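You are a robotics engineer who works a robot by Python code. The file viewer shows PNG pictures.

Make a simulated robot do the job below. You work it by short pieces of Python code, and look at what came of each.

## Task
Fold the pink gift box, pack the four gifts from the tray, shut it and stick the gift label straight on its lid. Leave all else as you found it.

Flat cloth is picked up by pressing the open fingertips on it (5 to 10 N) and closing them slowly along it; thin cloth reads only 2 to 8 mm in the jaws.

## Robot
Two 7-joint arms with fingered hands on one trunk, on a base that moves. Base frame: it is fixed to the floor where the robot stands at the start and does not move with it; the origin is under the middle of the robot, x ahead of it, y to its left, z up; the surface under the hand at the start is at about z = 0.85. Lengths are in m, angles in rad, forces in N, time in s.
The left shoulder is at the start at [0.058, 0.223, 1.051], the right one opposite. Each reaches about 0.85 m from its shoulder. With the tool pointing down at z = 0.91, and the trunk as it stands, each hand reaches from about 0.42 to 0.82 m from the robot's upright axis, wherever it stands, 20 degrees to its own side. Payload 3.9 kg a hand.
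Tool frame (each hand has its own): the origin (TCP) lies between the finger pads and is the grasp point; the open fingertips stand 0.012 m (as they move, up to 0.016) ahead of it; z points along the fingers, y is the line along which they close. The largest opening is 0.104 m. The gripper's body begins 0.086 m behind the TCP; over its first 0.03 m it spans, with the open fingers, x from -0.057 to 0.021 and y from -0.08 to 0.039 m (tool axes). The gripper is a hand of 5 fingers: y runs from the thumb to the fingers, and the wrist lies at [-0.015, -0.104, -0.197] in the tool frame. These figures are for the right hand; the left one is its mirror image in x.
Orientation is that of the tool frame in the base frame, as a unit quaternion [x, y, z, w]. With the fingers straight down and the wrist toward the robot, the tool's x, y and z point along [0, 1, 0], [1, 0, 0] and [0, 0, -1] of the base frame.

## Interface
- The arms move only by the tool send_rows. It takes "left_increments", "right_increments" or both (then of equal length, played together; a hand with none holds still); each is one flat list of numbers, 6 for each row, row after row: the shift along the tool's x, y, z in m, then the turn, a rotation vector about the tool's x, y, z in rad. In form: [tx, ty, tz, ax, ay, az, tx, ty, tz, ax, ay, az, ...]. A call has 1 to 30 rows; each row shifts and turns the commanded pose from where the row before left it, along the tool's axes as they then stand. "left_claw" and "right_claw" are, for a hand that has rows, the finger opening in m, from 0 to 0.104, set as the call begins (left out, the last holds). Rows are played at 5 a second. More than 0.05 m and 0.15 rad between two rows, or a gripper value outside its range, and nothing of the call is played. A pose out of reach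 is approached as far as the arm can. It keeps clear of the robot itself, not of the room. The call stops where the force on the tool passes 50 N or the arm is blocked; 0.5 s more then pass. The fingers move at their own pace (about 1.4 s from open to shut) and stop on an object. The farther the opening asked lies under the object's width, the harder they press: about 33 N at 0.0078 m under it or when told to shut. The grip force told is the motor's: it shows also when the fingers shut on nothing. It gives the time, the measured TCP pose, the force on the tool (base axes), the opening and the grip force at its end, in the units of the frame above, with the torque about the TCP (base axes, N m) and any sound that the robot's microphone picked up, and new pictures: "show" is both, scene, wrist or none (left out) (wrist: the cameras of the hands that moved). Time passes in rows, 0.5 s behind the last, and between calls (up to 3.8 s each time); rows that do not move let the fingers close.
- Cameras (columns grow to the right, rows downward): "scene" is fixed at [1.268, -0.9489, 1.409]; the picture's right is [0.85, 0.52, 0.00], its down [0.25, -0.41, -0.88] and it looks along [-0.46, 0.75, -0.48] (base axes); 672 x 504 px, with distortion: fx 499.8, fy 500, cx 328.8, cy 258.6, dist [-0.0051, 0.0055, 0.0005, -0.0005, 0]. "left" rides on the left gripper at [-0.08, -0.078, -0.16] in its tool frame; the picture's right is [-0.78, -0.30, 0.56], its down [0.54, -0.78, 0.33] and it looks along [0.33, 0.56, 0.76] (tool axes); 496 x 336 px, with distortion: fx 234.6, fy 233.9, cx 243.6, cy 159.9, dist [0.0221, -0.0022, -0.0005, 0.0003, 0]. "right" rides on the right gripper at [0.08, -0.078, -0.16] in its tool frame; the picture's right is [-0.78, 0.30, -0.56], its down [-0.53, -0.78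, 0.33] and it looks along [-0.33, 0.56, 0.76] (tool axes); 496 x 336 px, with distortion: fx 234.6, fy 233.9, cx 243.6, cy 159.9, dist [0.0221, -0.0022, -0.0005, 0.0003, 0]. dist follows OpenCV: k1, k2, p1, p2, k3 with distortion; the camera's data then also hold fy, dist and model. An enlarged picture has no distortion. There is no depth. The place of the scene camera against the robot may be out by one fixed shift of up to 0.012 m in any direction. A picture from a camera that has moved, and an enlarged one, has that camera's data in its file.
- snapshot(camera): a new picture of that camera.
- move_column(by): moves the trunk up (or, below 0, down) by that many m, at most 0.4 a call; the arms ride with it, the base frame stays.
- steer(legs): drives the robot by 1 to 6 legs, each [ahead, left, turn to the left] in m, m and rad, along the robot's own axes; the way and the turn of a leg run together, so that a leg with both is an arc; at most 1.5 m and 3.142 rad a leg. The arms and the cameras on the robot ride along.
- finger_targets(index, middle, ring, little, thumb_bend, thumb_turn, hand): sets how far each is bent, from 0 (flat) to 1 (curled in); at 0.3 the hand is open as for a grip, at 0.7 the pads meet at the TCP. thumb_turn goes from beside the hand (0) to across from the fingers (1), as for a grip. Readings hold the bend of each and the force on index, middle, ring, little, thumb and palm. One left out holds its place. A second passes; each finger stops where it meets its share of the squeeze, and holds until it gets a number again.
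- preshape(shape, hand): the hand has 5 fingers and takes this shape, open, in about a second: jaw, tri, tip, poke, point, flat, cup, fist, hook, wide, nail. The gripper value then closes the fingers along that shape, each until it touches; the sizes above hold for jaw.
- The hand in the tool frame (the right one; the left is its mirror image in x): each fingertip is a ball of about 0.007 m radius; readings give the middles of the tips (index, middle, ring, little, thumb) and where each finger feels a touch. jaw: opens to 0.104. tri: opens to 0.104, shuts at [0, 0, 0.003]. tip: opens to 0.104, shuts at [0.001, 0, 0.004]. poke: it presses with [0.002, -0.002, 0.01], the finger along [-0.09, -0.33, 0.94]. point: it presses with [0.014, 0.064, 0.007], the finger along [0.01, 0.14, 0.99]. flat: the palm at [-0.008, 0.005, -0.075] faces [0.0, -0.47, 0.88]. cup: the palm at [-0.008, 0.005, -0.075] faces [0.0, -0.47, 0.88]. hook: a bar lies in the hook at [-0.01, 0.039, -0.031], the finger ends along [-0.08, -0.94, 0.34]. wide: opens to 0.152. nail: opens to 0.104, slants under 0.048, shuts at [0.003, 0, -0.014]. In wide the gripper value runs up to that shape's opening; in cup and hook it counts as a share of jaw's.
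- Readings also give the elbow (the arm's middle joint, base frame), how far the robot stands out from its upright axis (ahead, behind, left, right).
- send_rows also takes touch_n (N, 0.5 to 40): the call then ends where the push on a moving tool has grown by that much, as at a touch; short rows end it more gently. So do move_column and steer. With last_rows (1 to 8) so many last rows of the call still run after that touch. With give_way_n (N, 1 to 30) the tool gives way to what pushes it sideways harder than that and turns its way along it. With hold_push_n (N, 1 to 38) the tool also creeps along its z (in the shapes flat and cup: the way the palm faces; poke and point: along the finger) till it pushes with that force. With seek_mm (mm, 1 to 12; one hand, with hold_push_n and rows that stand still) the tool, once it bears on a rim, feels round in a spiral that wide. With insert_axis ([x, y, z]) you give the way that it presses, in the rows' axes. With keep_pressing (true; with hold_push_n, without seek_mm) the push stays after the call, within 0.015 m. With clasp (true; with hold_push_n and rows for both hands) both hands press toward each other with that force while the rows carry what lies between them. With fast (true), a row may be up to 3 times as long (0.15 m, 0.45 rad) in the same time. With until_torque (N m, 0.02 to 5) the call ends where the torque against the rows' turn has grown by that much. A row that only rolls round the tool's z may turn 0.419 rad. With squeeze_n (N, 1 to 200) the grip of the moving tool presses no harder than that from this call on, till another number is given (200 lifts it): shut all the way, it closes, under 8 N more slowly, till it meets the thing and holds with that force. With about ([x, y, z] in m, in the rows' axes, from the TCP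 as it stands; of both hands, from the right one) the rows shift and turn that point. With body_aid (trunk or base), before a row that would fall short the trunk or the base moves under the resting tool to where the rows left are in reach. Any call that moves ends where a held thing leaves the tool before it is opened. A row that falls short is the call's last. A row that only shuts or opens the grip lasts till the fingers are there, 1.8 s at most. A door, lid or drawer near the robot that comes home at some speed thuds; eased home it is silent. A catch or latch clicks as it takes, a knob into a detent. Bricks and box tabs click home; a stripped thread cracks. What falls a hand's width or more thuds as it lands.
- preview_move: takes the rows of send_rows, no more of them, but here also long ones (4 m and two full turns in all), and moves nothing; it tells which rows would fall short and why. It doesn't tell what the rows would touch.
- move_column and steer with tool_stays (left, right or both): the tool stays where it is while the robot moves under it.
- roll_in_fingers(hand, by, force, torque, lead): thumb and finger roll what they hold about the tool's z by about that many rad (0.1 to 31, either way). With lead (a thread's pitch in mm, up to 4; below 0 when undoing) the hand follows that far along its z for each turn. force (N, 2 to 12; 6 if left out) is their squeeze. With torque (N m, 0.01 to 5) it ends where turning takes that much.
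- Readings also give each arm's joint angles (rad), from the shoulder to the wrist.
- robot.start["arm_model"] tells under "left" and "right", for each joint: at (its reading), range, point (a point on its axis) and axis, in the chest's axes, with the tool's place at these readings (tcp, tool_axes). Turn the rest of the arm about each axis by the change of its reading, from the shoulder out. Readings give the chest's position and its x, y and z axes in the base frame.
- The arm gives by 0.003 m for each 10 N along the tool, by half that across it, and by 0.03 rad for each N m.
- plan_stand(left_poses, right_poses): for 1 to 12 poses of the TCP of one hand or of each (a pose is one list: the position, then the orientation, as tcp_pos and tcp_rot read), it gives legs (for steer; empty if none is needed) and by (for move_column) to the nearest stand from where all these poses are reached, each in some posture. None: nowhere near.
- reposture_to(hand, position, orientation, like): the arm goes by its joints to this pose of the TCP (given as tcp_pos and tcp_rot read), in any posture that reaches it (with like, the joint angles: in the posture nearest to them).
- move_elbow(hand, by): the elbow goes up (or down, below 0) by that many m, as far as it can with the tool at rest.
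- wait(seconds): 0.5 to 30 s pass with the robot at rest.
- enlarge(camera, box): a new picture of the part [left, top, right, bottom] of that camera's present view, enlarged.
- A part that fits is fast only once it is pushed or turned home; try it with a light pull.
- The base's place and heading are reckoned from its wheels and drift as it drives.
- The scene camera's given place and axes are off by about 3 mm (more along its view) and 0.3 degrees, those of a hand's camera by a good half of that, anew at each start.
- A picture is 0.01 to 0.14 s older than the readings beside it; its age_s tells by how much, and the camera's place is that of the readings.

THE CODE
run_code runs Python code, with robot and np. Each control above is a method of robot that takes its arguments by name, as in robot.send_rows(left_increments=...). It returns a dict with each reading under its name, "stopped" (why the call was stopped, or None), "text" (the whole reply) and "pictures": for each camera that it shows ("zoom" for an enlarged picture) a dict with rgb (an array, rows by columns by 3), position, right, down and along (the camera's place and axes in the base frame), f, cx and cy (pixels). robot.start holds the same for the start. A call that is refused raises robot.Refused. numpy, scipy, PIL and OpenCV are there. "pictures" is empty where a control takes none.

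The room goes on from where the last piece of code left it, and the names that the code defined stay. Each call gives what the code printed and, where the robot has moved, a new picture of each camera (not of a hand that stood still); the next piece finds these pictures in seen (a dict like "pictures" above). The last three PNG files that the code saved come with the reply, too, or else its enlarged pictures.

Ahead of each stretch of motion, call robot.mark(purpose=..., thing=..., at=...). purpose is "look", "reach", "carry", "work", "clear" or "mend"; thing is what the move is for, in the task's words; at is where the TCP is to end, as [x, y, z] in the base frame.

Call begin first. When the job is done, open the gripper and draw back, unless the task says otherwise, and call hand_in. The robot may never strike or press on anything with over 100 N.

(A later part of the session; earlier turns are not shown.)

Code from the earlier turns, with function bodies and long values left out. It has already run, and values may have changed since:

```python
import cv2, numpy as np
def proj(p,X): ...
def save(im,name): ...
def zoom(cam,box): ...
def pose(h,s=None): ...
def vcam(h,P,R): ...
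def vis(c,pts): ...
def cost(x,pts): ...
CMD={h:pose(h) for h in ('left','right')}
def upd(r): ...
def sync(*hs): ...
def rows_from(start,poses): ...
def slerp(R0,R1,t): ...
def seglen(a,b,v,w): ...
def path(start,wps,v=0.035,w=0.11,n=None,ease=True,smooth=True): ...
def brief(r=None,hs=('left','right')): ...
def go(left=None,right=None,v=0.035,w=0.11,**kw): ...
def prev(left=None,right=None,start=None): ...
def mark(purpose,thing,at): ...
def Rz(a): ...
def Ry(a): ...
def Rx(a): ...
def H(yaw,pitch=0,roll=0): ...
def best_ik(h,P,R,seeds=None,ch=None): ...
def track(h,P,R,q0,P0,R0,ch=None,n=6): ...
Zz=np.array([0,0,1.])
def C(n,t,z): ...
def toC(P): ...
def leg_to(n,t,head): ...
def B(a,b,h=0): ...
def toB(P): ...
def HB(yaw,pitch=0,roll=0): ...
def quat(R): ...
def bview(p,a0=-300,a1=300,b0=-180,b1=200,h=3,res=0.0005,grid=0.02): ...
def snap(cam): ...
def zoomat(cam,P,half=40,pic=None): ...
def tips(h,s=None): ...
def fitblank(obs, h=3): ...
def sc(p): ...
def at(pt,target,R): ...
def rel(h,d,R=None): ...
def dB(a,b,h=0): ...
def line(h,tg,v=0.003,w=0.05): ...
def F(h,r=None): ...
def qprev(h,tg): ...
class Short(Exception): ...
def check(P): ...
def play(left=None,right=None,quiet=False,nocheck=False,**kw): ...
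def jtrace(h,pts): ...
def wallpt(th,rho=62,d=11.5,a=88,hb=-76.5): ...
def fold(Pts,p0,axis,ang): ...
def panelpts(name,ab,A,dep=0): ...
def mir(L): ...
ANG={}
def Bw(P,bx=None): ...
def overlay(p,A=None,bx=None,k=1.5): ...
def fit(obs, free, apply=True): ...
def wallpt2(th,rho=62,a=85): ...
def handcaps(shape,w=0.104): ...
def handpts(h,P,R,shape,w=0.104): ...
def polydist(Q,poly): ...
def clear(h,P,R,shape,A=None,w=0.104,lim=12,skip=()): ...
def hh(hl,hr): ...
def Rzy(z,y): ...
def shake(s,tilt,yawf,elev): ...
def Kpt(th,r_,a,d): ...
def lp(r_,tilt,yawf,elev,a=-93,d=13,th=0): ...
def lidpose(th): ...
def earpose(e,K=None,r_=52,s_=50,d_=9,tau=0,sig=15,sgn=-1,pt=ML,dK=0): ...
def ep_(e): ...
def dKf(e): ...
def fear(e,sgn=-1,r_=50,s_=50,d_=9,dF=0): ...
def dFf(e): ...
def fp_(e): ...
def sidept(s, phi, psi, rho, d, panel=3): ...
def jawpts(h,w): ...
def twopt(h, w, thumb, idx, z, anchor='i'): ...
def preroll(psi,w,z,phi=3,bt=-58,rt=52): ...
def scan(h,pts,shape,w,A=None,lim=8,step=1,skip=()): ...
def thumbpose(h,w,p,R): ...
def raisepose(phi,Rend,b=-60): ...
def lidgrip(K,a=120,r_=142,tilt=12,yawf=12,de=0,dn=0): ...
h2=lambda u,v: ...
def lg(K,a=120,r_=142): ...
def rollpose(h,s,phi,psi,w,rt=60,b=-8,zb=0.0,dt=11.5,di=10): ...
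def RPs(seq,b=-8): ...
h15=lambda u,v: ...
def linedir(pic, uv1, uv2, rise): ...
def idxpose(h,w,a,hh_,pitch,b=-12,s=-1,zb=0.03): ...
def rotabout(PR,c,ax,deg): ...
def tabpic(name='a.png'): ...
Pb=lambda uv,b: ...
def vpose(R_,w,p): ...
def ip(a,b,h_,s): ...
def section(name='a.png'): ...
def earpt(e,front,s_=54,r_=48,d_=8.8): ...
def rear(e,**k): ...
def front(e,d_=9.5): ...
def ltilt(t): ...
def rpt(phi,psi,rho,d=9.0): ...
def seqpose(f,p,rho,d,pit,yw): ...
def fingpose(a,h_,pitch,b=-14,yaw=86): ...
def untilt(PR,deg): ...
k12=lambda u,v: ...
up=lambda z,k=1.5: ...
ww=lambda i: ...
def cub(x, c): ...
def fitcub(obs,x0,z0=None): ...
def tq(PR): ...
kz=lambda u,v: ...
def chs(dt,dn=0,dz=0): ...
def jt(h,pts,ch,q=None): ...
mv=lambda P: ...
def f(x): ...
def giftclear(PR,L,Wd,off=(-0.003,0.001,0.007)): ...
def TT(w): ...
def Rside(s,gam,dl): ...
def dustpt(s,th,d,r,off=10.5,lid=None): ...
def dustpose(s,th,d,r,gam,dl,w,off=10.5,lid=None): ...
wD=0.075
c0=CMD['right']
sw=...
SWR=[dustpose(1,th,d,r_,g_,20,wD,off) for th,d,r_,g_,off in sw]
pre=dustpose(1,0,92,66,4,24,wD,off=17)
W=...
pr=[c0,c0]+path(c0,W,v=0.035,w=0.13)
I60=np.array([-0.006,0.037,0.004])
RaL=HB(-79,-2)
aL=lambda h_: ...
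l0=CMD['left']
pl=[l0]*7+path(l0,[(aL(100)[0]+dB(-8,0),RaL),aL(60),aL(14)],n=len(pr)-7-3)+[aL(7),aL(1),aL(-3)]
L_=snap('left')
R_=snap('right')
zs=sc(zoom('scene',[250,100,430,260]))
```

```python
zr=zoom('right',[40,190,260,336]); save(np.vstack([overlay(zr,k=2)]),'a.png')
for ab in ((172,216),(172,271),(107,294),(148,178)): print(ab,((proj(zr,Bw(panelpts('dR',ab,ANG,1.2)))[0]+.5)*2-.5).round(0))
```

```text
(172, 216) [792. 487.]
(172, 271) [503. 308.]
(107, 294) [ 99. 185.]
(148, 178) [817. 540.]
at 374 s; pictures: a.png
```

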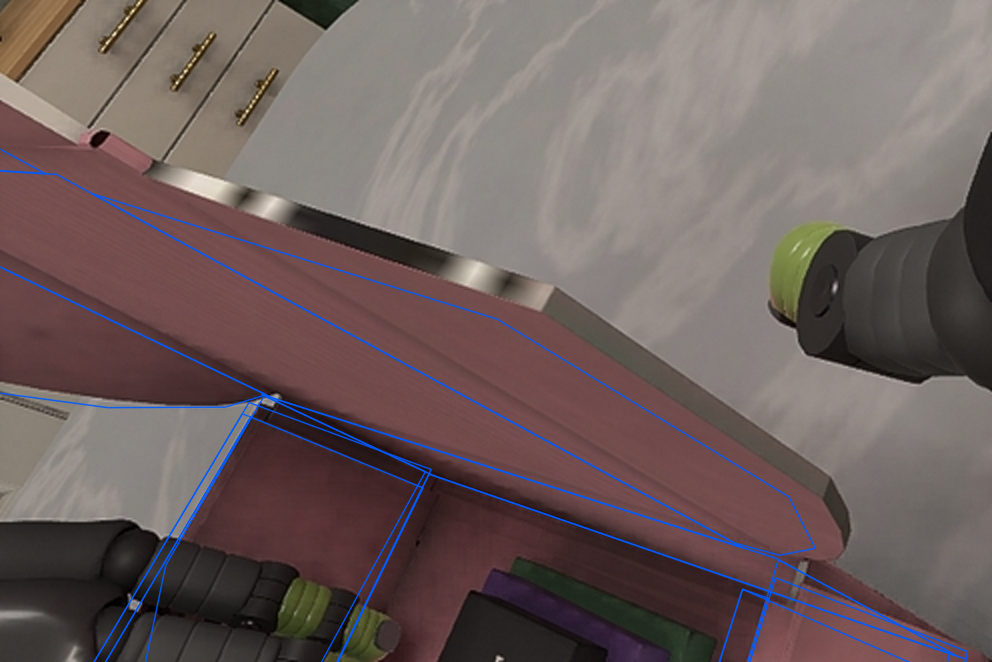

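```python
obs=[(zr,h2(828,487),'dR',(172,216),1.2),(zr,h2(548,297),'dR',(172,271),1.2),(zr,h2(148,168),'dR',(107,294),1.2),(zr,h2(806,563),'K',(116,150),1),
(L_,h15(490,297),'base',(-120.5,-78),3),(L_,h15(421,246),'F',(-116,-151),1.5),(zs,h15(465,653),'base',(120,78),3),(zs,h15(772,539),'base',(-120,78),3),(zs,h15(813,170),'lid',(-107,299),2.5),(zs,h15(506,245),'lid',(107,299),1.5),(zs,h15(838,188),'dL',(-172,271),1.5)]
fit(obs,['pose','K','lid','dL'])
SWR=[dustpose(1,th,d,r_,g_,20,wD,off) for th,d,r_,g_,off in sw]
pr=path(CMD['right'],SWR[1:],v=0.014)
mark('work','right dust flap of the gift box lid: fold it in',SWR[-1][0])
r=play(right=pr,right_claw=wD)
brief(r,['left']); print(toB(tips('right')).round(0))
L_=snap('left'); R_=snap('right'); A={**ANG,'dR':135}
save(np.hstack([overlay(L_,A),overlay(R_,A)]),'a.png')
```

```text
fit {'K': 88.5, 'lid': -4.5, 'dL': 23.1} [ 4.3  2.1 -0. ] res [1.4 1.9 2.2 3.  3.1 0.9 3.8 1.7 3.5 1.2 0.3]
t 377.4 stopped: None
  right [0.7161 0.0376 0.9984] err [-1.   0.7  1.1] rot 0.009 F [-1.1, -0.4, -0.1] T [0.01, 0.06, 0.12] w 0.0754 ff [0.0, 0.0, 0.0, 0.0, 1.8, 0.0] q [1.222, 0.742, -1.187, 1.421, 1.555, -0.34, 1.047]
  text: ["right joints allow a turn about the tool's z of: [1.92, 0.0]", 'stops so far: 1, the hardest at 51 N']
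t 377.4 stopped: None
  left [0.6758 0.2563 0.8645] err [ 0.6 -5.  12.2] rot 0.032 F [-0.6, 2.3, 19.7] T [-0.68, 0.04, 0.01] w 0.0597 ff [5.4, 13.8, 0.1, 0.1, 0.0, 0.1] q [1.21, 0.459, -1.021, 1.183, 1.574, -1.307, -0.911]
  text: ["right joints allow a turn about the tool's z of: [1.92, 0.0]", 'stops so far: 1, the hardest at 51 N']
[[ 88. 135. 152.]
 [ 93. 134. 137.]
 [104. 133. 123.]
 [121. 133. 113.]
 [ 81.  42. 149.]]
at 377 s; pictures: scene, right, a.png
```

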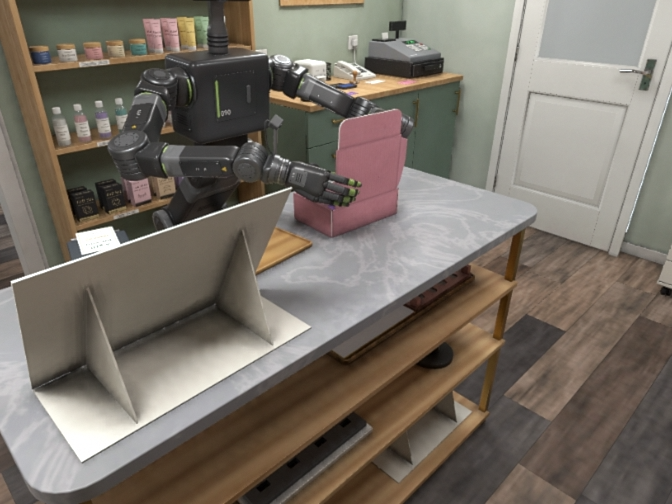

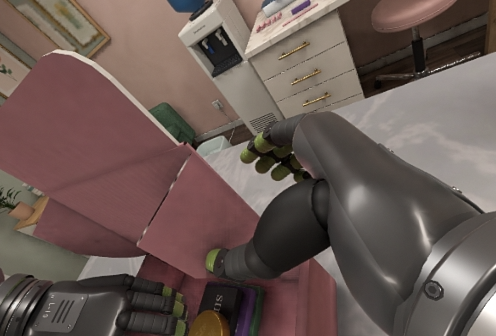

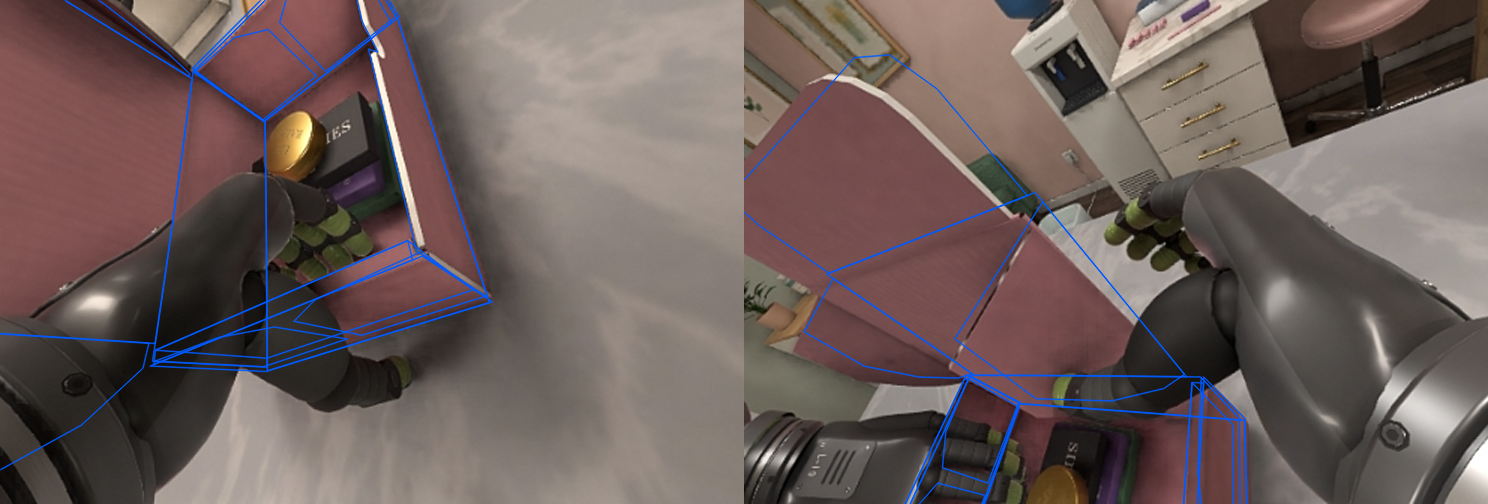

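```python
pp=(B(64,80,147),Rside(1,1,20))
print(clear('right',*pp,'jaw',{'dR':172,'lid':0},0.012,lim=10))
r=play(right=path(CMD['right'],[pp],n=6)+[pp]*2,right_claw=0.008,squeeze_n=25)
brief(r,['left']); print(toB(tips('right')).round(0))
R_=snap('right'); A={**ANG,'dR':175,'lid':0}
save(np.hstack([up(R_),overlay(R_,A)]),'a.png')
```

```text
lid/l2:1 lid/i2:3 lid/m2:3 lid/r2:3 lid/t2:4 lid/l1:9 lid/i1:10 dR/t2:-5 dR/l2:6
t 379.6 stopped: None
  right [0.7152 0.0657 0.9977] err [-0.1  1.3  0.7] rot 0.003 F [1.6, -0.6, 0.5] T [0.02, -0.02, 0.03] w 0.0143 ff [2.4, 0.7, 0.1, 0.7, 1.8, 0.0] q [1.201, 0.689, -1.145, 1.396, 1.669, -0.389, 0.888]
  text: ["right joints allow a turn about the tool's z of: [1.92, 0.0]", 'stops so far: 1, the hardest at 51 N']
t 379.6 stopped: None
  left [0.6761 0.2563 0.8652] err [ 0.9 -5.  12.9] rot 0.035 F [-1.0, 0.5, 19.5] T [-0.75, 0.13, -0.04] w 0.0596 ff [10.2, 9.1, 0.0, 0.0, 0.0, 0.0] q [1.208, 0.459, -1.021, 1.182, 1.578, -1.307, -0.913]
  text: ["right joints allow a turn about the tool's z of: [1.92, 0.0]", 'stops so far: 1, the hardest at 51 N']
[[ 58.  84. 152.]
 [ 63.  85. 136.]
 [ 71.  86. 121.]
 [ 90.  85. 111.]
 [ 61.  60. 146.]]
at 380 s; pictures: scene, right, a.png
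```

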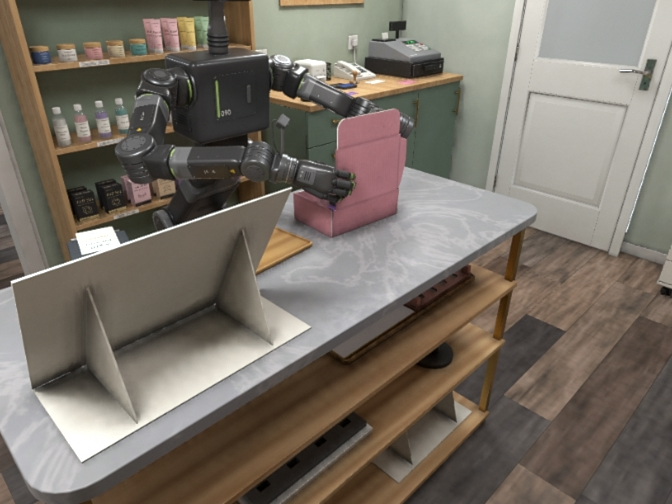

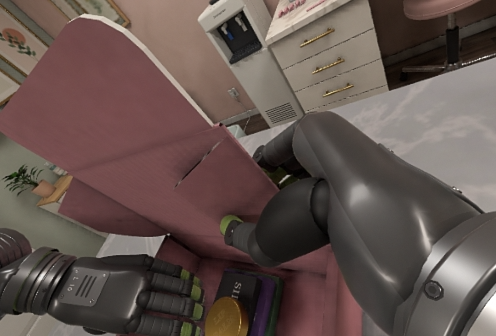

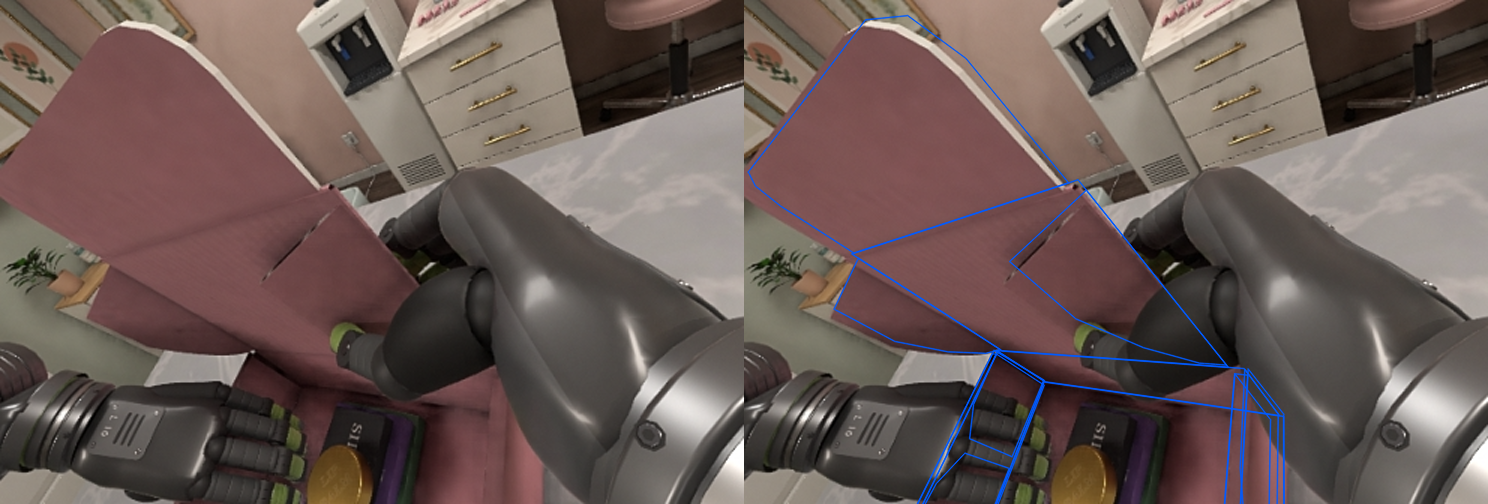

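```python
r=upd(robot.wait(seconds=0.5)); brief(r,['right']); print(toB(tips('right')).round(0))
zs=sc(zoom('scene',[250,100,430,260])); R_=snap('right'); zr=zoom('right',[0,0,330,300])
save(np.hstack([up(zs,1.2)[:600],cv2.resize(up(zr,1.8),None,fx=1,fy=1)[:600] if up(zr,1.8).shape[0]>=600 else np.vstack([up(zr,1.8),np.zeros((600-up(zr,1.8).shape[0],up(zr,1.8).shape[1],3),np.uint8)])]),'a.png')
```

```text
t 380.2 stopped: None
  right [0.7158 0.0653 0.9971] err [0.5 0.9 0.1] rot 0.004 F [2.3, -2.8, 2.1] T [-0.04, -0.01, 0.02] w 0.0027 ff [5.4, 4.7, 0.0, 0.1, 8.1, 0.1] q [1.199, 0.691, -1.143, 1.396, 1.67, -0.389, 0.887]
  text: ['stops so far: 1, the hardest at 51 N']
[[ 57.  81. 151.]
 [ 64.  82. 135.]
 [ 73.  86. 122.]
 [ 88.  85. 112.]
 [ 61.  61. 146.]]
at 380 s; pictures: scene, right, a.png
```

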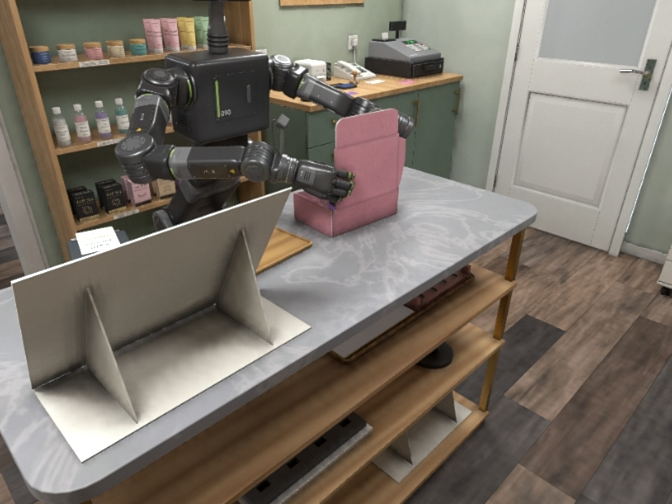

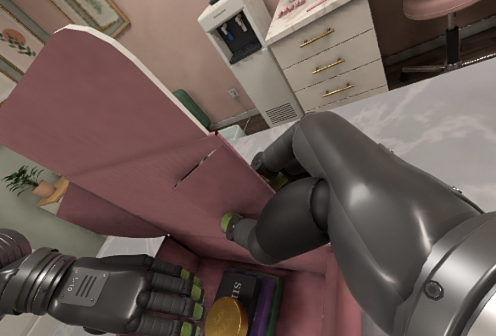

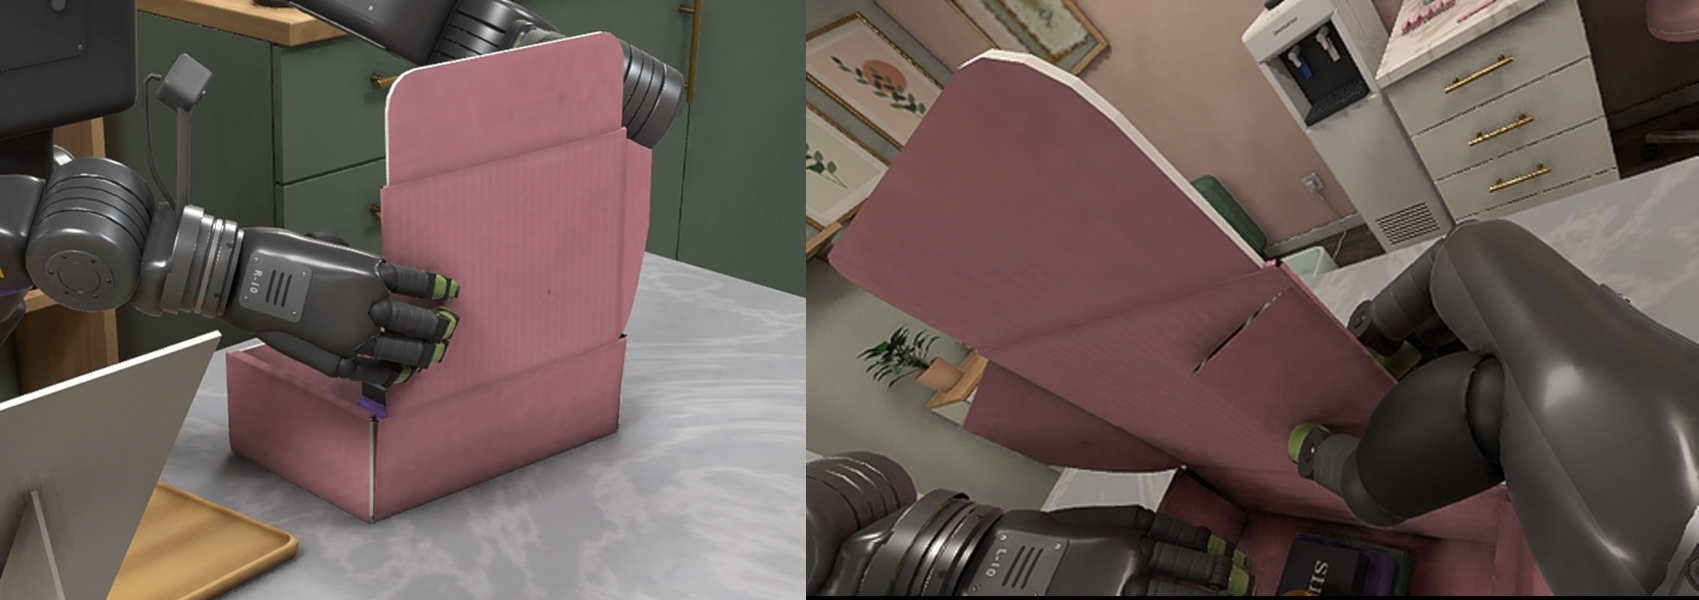

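```python
k18=lambda u,v:((u-806+0.5)/1.8-0.5,(v+0.5)/1.8-0.5)
ANG['dR']=179
obs=[(zs,k12(626,128),'lid',(-107,299),2.5),(zs,k12(382,187),'lid',(107,299),1.5),(zs,k12(651,148),'dL',(-172,271),1.5),(zr,k18(1279,262),'lid',(107,299),1),(zr,k18(964,430),'dL',(-172,271),0),(zr,k18(974,349),'lid',(-107,299),0)]
fit(obs,['lid','dL'])
swl=[(22,52,66,20,24),(45,52,66,20,10.5),(70,51,66,20,10.5),(95,50,66,17,10.5),(115,48,66,12,10.5),(135,46,66,6,10.5)]
SWL=[dustpose(-1,th,d,r_,g_,20,wD,off) for th,d,r_,g_,off in swl]
preL=dustpose(-1,22,92,66,22,24,wD,off=20)
l0=CMD['left']
W=[(l0[0]+Zz*0.07,l0[1]),(B(-135,-28,112),slerp(l0[1],preL[1],0.12)),(B(-215,-12,135),slerp(l0[1],preL[1],0.55)),(preL[0]+dB(-32,-45),slerp(l0[1],preL[1],0.9)),preL,SWL[0]]
pl=path(l0,W,v=0.035,w=0.13)
print(len(pl),check({'left':pl+path(SWL[0],SWL[1:],v=0.015)})); scan('left',pl,'jaw',wD,lim=16)
for s_,p in zip(swl,SWL):
    print(s_,toB(p[0]+p[1]@TT(wD)).round(0),clear('left',*p,'jaw',{'dL':s_[0]},wD,lim=14),hh((*p,'jaw',wD),(*pose('right'),'jaw',0.004)))
```

```text
fit {'lid': 3.6, 'dL': 25.7} [] res [2.8 1.1 2.4 0.1 3.2 3. ]
21 None
0 [-110.  -21.   16.] [ 1.24  0.46 -1.06  1.17  1.59 -1.32 -0.9   0.  ] base/m2:0 base/i2:0 base/r2:4 L1/t0:14 L1/palm:16 L2/palm:10 L2/l0:12 L2/t0:15 L3/palm:10 L3/l0:13 table/i2:3
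1 [-110.  -21.   48.] [ 1.3   0.47 -1.08  1.19  1.63 -1.35 -0.86  0.  ] 
2 [-110.  -21.   77.] [ 1.36  0.48 -1.1   1.2   1.67 -1.36 -0.82  0.  ] 
3 [-123.  -25.  101.] [ 1.38  0.55 -1.08  1.23  1.74 -1.35 -0.73  0.  ] 
4 [-138.  -29.  114.] [ 1.36  0.61 -1.06  1.26  1.79 -1.32 -0.66  0.  ] dL/palm:10 dL/l0:13
5 [-150.  -30.  119.] [ 1.34  0.66 -1.03  1.28  1.83 -1.28 -0.59  0.  ] dL/l0:5 dL/l1:9 dL/palm:9
6 [-164.  -30.  123.] [ 1.3   0.7  -0.99  1.29  1.86 -1.25 -0.52  0.  ] dL/l0:-5 dL/l1:-4 dL/l2:7 dL/r0:12 dL/r1:15
7 [-177.  -29.  127.] [ 1.26  0.74 -0.94  1.3   1.88 -1.21 -0.46  0.  ] dL/r0:5 dL/r1:6 dL/l1:7 dL/l2:8 dL/l0:11 dL/r2:14
8 [-189.  -26.  129.] [ 1.22  0.77 -0.89  1.31  1.89 -1.18 -0.39  0.  ] dL/r1:14 dL/r2:15
9 [-201.  -22.  132.] [ 1.17  0.8  -0.85  1.31  1.9  -1.13 -0.32  0.  ] 
10 [-210.  -17.  134.] [ 1.13  0.81 -0.8   1.32  1.9  -1.09 -0.24  0.  ] 
11 [-217.  -10.  136.] [ 1.08  0.82 -0.76  1.33  1.89 -1.04 -0.15  0.  ] 
12 [-223.   -2.  138.] [ 1.05  0.83 -0.72  1.33  1.87 -0.98 -0.05  0.  ] 
13 [-230.    9.  139.] [ 1.02  0.83 -0.69  1.33  1.85 -0.93  0.05  0.  ] 
14 [-237.   21.  141.] [ 1.    0.82 -0.67  1.32  1.82 -0.87  0.16  0.  ] 
15 [-243.   35.  142.] [ 0.99  0.81 -0.66  1.31  1.78 -0.82  0.27  0.  ] 
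16 [-249.   50.  143.] [ 0.98  0.8  -0.66  1.3   1.73 -0.76  0.4   0.  ] 
17 [-246.   72.  143.] [ 1.    0.77 -0.69  1.27  1.65 -0.69  0.56  0.  ] 
18 [-220.  101.  143.] [ 1.04  0.69 -0.74  1.24  1.48 -0.61  0.81  0.01] 
19 [-193.  116.  143.] [ 1.05  0.6  -0.73  1.17  1.52 -0.59  0.74  0.01] 
20 [-182.  121.  144.] [ 1.05  0.57 -0.72  1.14  1.53 -0.59  0.72  0.  ] dL/t1:12 dL/t2:14
(22, 52, 66, 20, 24) [-164.   79.  143.] dL/t1:9 dL/t2:10 (208, 't2', 'i2')
(45, 52, 66, 20, 10.5) [-151.   47.  141.] dL/t2:0 dL/t1:4 (197, 't2', 't2')
(70, 51, 66, 20, 10.5) [-134.   32.  141.] dL/t2:0 dL/t1:11 (183, 't2', 't2')
(95, 50, 66, 17, 10.5) [-113.   25.  141.] dL/t2:0 (163, 't2', 't2')
(115, 48, 66, 12, 10.5) [-96.  28. 141.] dL/t2:-1 (146, 't2', 't2')
(135, 46, 66, 6, 10.5) [-82.  36. 141.] dL/t2:-1 (130, 't2', 't2')
at 380 s; pictures: scene
```

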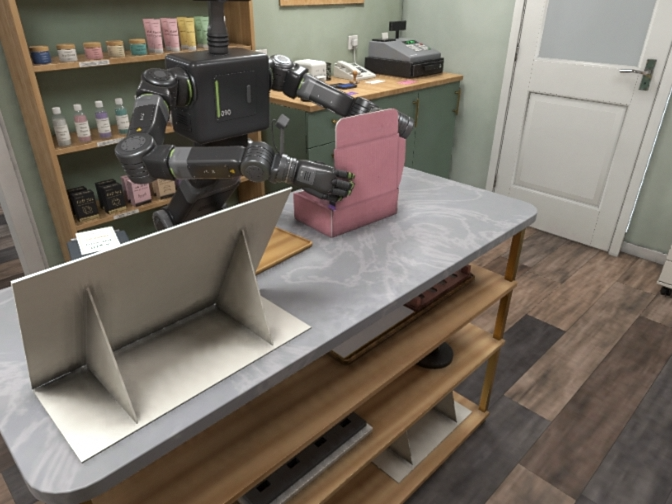

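```python
W=[(l0[0]+Zz*0.07,l0[1]),(B(-135,-46,110),slerp(l0[1],preL[1],0.1)),(B(-218,-38,132),slerp(l0[1],preL[1],0.5)),(preL[0]+dB(-34,-52),slerp(l0[1],preL[1],0.88)),preL,SWL[0]]
pl=path(l0,W,v=0.035,w=0.135)
cl=[clear('left',*p,'jaw',None,0.06,lim=12) for p in pl]; print(len(pl),cl)
r0=CMD['right']; r1=(r0[0]+Zz*-0.0095,r0[1])
pr=[r0]*8+path(r0,[r1],n=6)
if not any('dL' in c for c in cl[:-1]):
    mark('reach','left dust flap of the gift box lid',SWL[0][0])
    r=play(left=pl,right=pr,right_claw=0.0,squeeze_n=200)
    print(toB(tips('left')).round(0)); print(toB(tips('right')).round(0))
    L_=snap('left'); R_=snap('right'); zs=sc(zoom('scene',[280,100,460,260]))
    save(np.hstack([overlay(L_),overlay(R_)]),'a.png'); save(overlay(zs,k=1.5),'b.png')
```

```text
20 ['base/m2:0 base/i2:0 base/r2:4 L1/t0:12 L2/palm:9 L2/l0:12 L3/palm:10 table/i2:3', '', '', '', '', '', '', '', '', '', '', '', '', '', '', '', '', '', '', '']
t 384.8 stopped: None
  left [0.8338 0.2835 0.9948] err [ 0.9 -1.2  1.2] rot 0.005 F [0.1, 0.8, -0.3] T [-0.05, -0.03, -0.01] w 0.0595 ff [0.0, 0.0, 0.1, 0.0, 0.0, 0.1] q [1.091, 0.613, -0.817, 1.164, 1.583, -0.534, 0.747]
  right [0.7178 0.0651 0.9959] err [2.5 0.7 8.4] rot 0.011 F [3.4, -1.5, 13.7] T [0.04, -0.04, 0.09] w 0.0 ff [17.5, 12.5, 2.5, 0.6, 31.2, 0.0] q [1.197, 0.689, -1.147, 1.388, 1.709, -0.374, 0.846]
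  text: ["left joints allow a turn about the tool's z of: [1.047, -1.396]", "right joints allow a turn about the tool's z of: [1.92, 0.0]", 'stops so far: 1, the hardest at 51 N']
[[-189.  159.  149.]
 [-195.  157.  133.]
 [-203.  153.  119.]
 [-220.  149.  108.]
 [-166.   87.  144.]]
[[ 58.  84. 150.]
 [ 62.  83. 133.]
 [ 72.  84. 120.]
 [ 87.  83. 110.]
 [ 61.  65. 146.]]
at 385 s; pictures: scene, left, a.png, b.png
```

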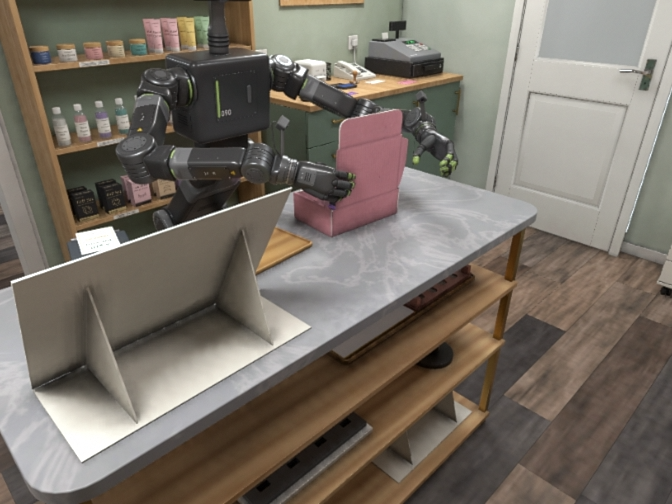

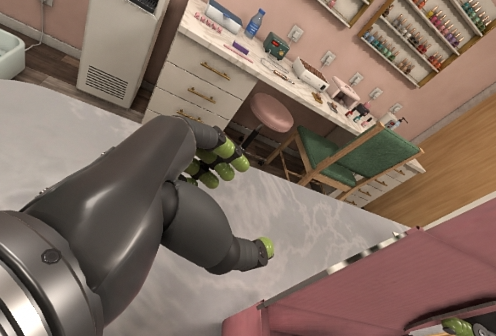

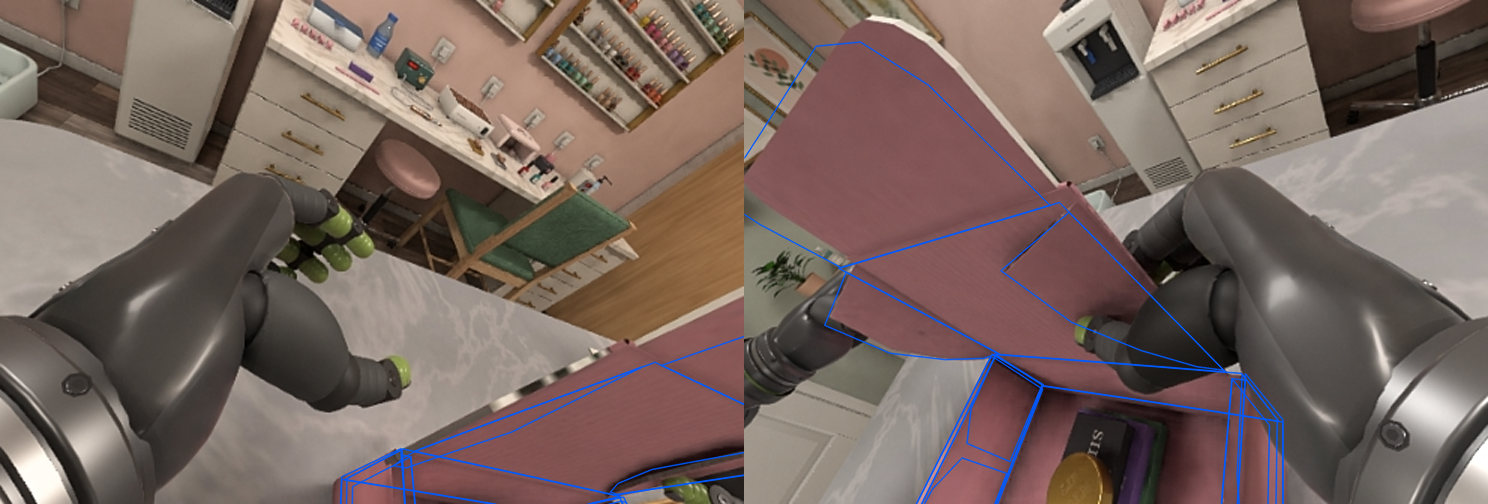

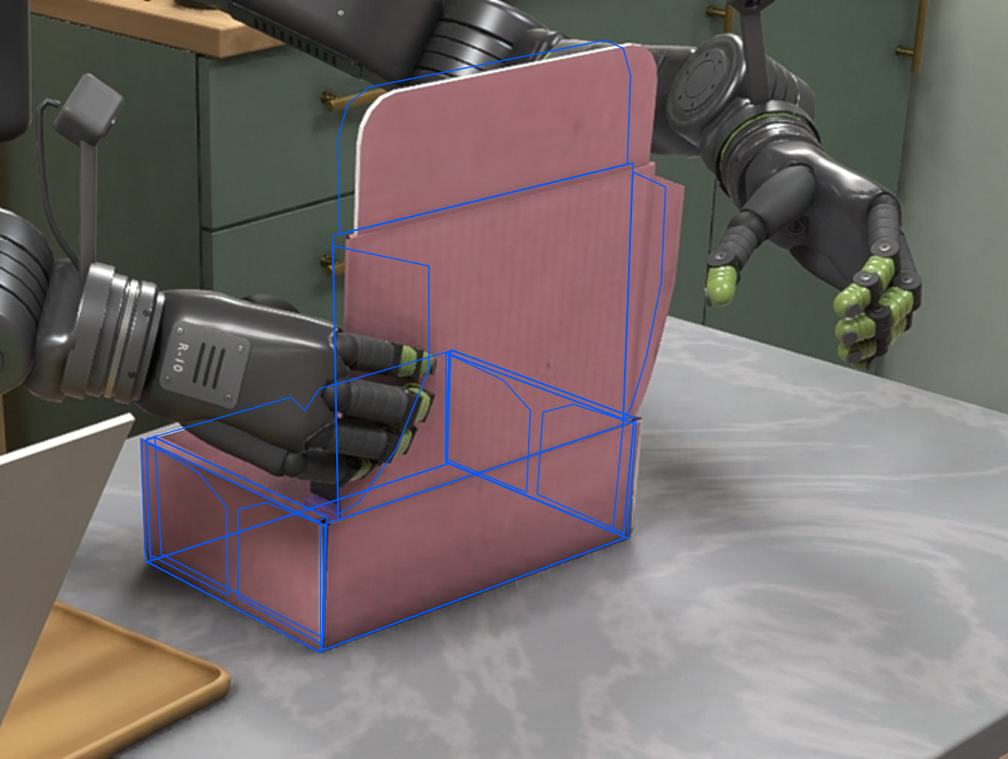

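```python
obs=[(zs,h15(654,163),'lid',(-107,299),2.5),(zs,h15(347,238),'lid',(107,299),1.5),(zs,h15(684,186),'dL',(-172,271),1.5),(L_,h15(626,341),'lid',(-107,299),1),(L_,h15(492,406),'dL',(-172,271),1.2),(R_,h15(1070-744,184),'lid',(107,299),1)]
fit(obs,['lid','dL'])
SWL=[dustpose(-1,th,d,r_,g_,20,wD,off) for th,d,r_,g_,off in swl]
pl=path(CMD['left'],SWL[1:],v=0.014)
mark('work','left dust flap of the gift box lid: fold it in',SWL[-1][0])
r=play(left=pl,left_claw=wD)
brief(r,['right']); print(toB(tips('left')).round(0))
L_=snap('left'); R_=snap('right'); A={**ANG,'dL':135}
save(np.hstack([overlay(L_,A),overlay(R_,A)]),'a.png')
```

```text
fit {'lid': 0.1, 'dL': 23.9} [] res [3.5 1.  1.7 4.6 4.8 1. ]
t 387.6 stopped: None
  left [0.7681 0.2077 0.9965] err [-1.3 -0.4  2. ] rot 0.004 F [-0.2, 0.8, -1.4] T [0.01, -0.05, -0.06] w 0.076 ff [0.0, 0.1, 0.1, 0.0, 1.8, 0.0] q [1.087, 0.529, -0.84, 1.213, 1.714, -0.635, 0.595]
  text: ["left joints allow a turn about the tool's z of: [1.047, -1.571]", 'stops so far: 1, the hardest at 51 N']
t 387.6 stopped: None
  right [0.7177 0.0652 0.9959] err [2.4 0.8 8.4] rot 0.011 F [3.4, -0.7, 14.6] T [0.07, 0.01, 0.06] w 0.0 ff [16.6, 14.1, 2.4, 0.1, 30.9, 0.0] q [1.192, 0.688, -1.145, 1.384, 1.714, -0.374, 0.84]
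  text: ["left joints allow a turn about the tool's z of: [1.047, -1.571]", 'stops so far: 1, the hardest at 51 N']
[[ -87.  130.  150.]
 [ -93.  128.  134.]
 [-103.  128.  121.]
 [-120.  125.  112.]
 [ -82.   37.  147.]]
at 388 s; pictures: scene, left, a.png
```

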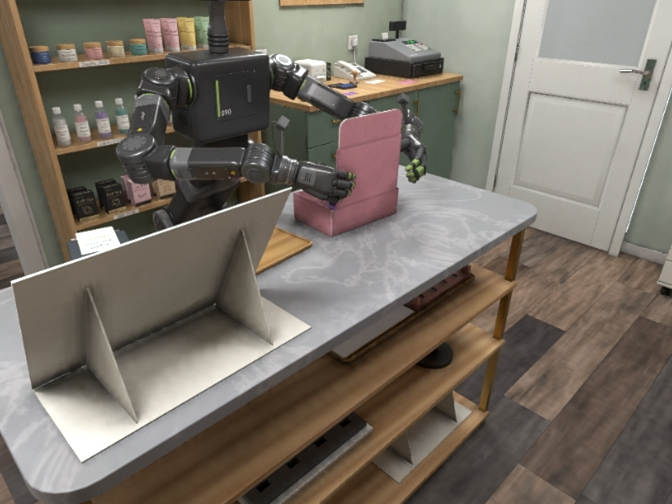

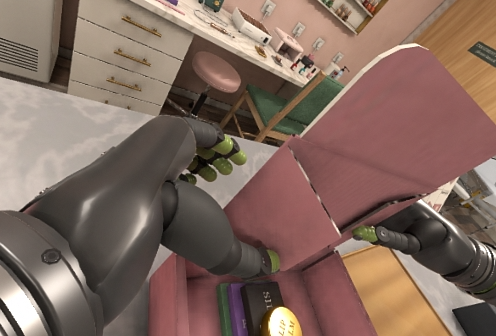

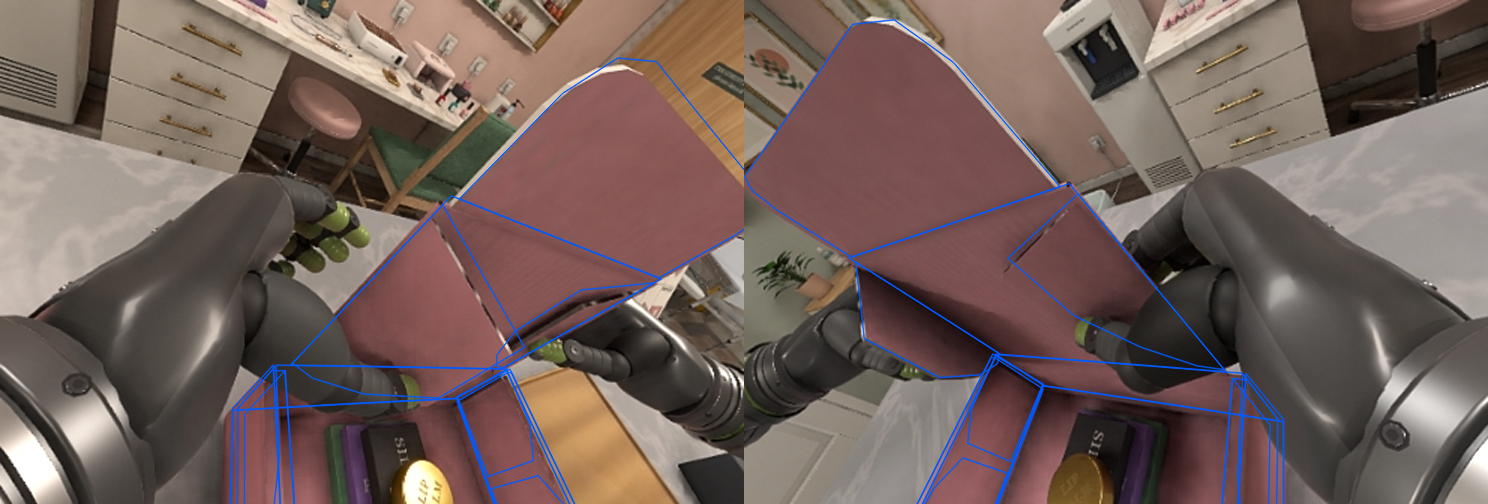

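```python
ppL=(B(-63,82,146),Rside(-1,1,20))
r=play(left=path(CMD['left'],[ppL],n=6)+[ppL]*5,left_claw=0.0,squeeze_n=200)
brief(r,['right']); print(toB(tips('left')).round(0))
L_=snap('left'); R_=snap('right'); A={**ANG,'dL':179}
save(np.hstack([overlay(L_,A),overlay(R_,A)]),'a.png')
```

```text
t 390.3 stopped: None
  left [0.7577 0.1839 0.9952] err [-0.3 -0.1 -0.8] rot 0.003 F [0.1, -0.7, -0.1] T [0.01, 0.0, 0.01] w 0.0324 ff [2.3, 0.0, 0.0, 0.0, 1.4, 0.1] q [1.117, 0.471, -0.848, 1.152, 1.787, -0.691, 0.501]
  text: ["left joints allow a turn about the tool's z of: [0.873, -1.571]", 'stops so far: 1, the hardest at 51 N']
t 390.3 stopped: None
  right [0.7177 0.0653 0.9959] err [2.4 0.9 8.4] rot 0.014 F [0.6, -1.1, 14.0] T [0.09, 0.0, 0.12] w 0.0 ff [15.4, 15.2, 2.6, 0.1, 32.8, 0.0] q [1.196, 0.688, -1.147, 1.388, 1.71, -0.374, 0.846]
  text: ["left joints allow a turn about the tool's z of: [0.873, -1.571]", 'stops so far: 1, the hardest at 51 N']
[[-56.  84. 149.]
 [-64.  88. 134.]
 [-71.  85. 120.]
 [-92. 124. 109.]
 [-59.  38. 144.]]
at 391 s; pictures: scene, left, a.png
```

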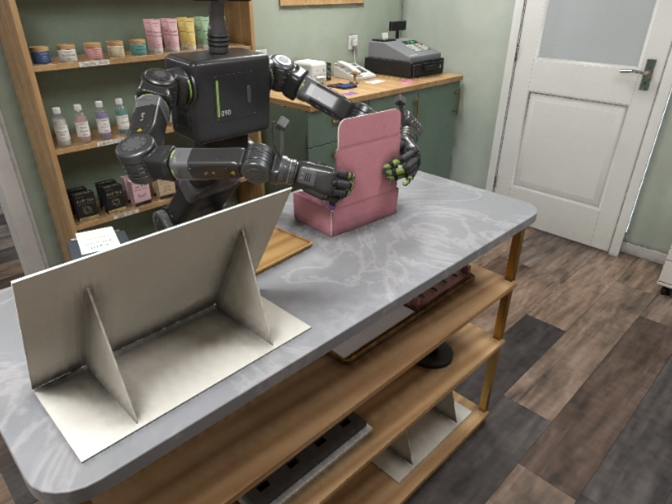

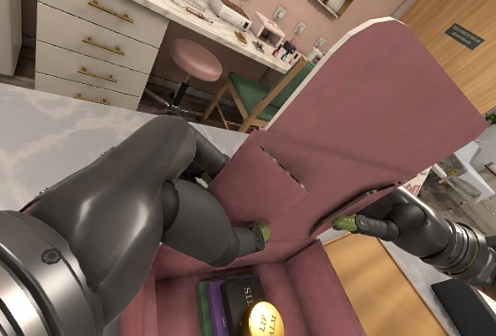

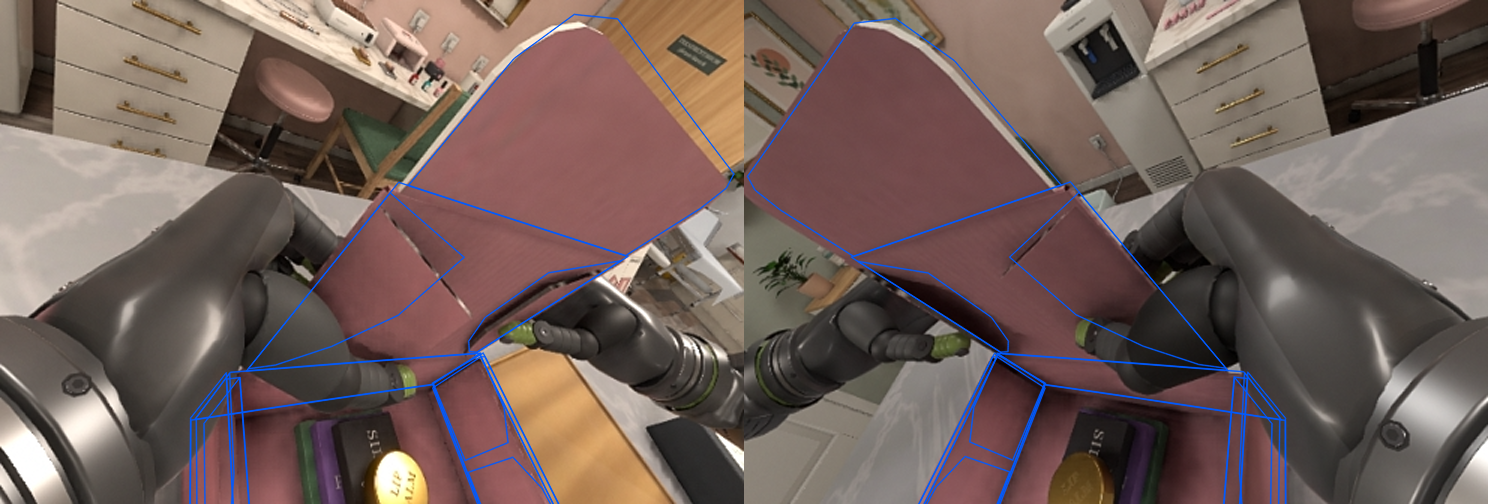

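```python
r=play(left=[CMD['left']]*8,left_claw=0.0)
brief(r,['right']); print(toB(tips('left')).round(0))
L_=snap('left'); R_=snap('right'); A={**ANG,'dL':179}
save(np.hstack([up(L_),up(R_)]),'a.png')
```

```text
t 392.4 stopped: None
  left [0.7571 0.1822 0.9963] err [-0.9 -1.8  0.3] rot 0.005 F [3.3, -2.4, 0.0] T [0.04, -0.06, -0.01] w 0.0009 ff [16.5, 12.1, 1.6, 0.1, 25.4, 0.1] q [1.119, 0.469, -0.848, 1.15, 1.785, -0.688, 0.499]
  text: ["left joints allow a turn about the tool's z of: [0.873, -1.571]", 'stops so far: 1, the hardest at 51 N']
t 392.4 stopped: None
  right [0.7175 0.0646 0.9959] err [2.2 0.2 8.4] rot 0.015 F [-1.2, 1.3, 14.4] T [0.08, -0.05, 0.12] w 0.0 ff [14.7, 15.0, 2.6, 0.1, 33.8, 0.1] q [1.194, 0.689, -1.145, 1.391, 1.712, -0.374, 0.843]
  text: ["left joints allow a turn about the tool's z of: [0.873, -1.571]", 'stops so far: 1, the hardest at 51 N']
[[-57.  79. 152.]
 [-63.  79. 136.]
 [-71.  79. 120.]
 [-87. 120. 110.]
 [-58.  60. 146.]]
at 392 s; pictures: scene, left, a.png
```

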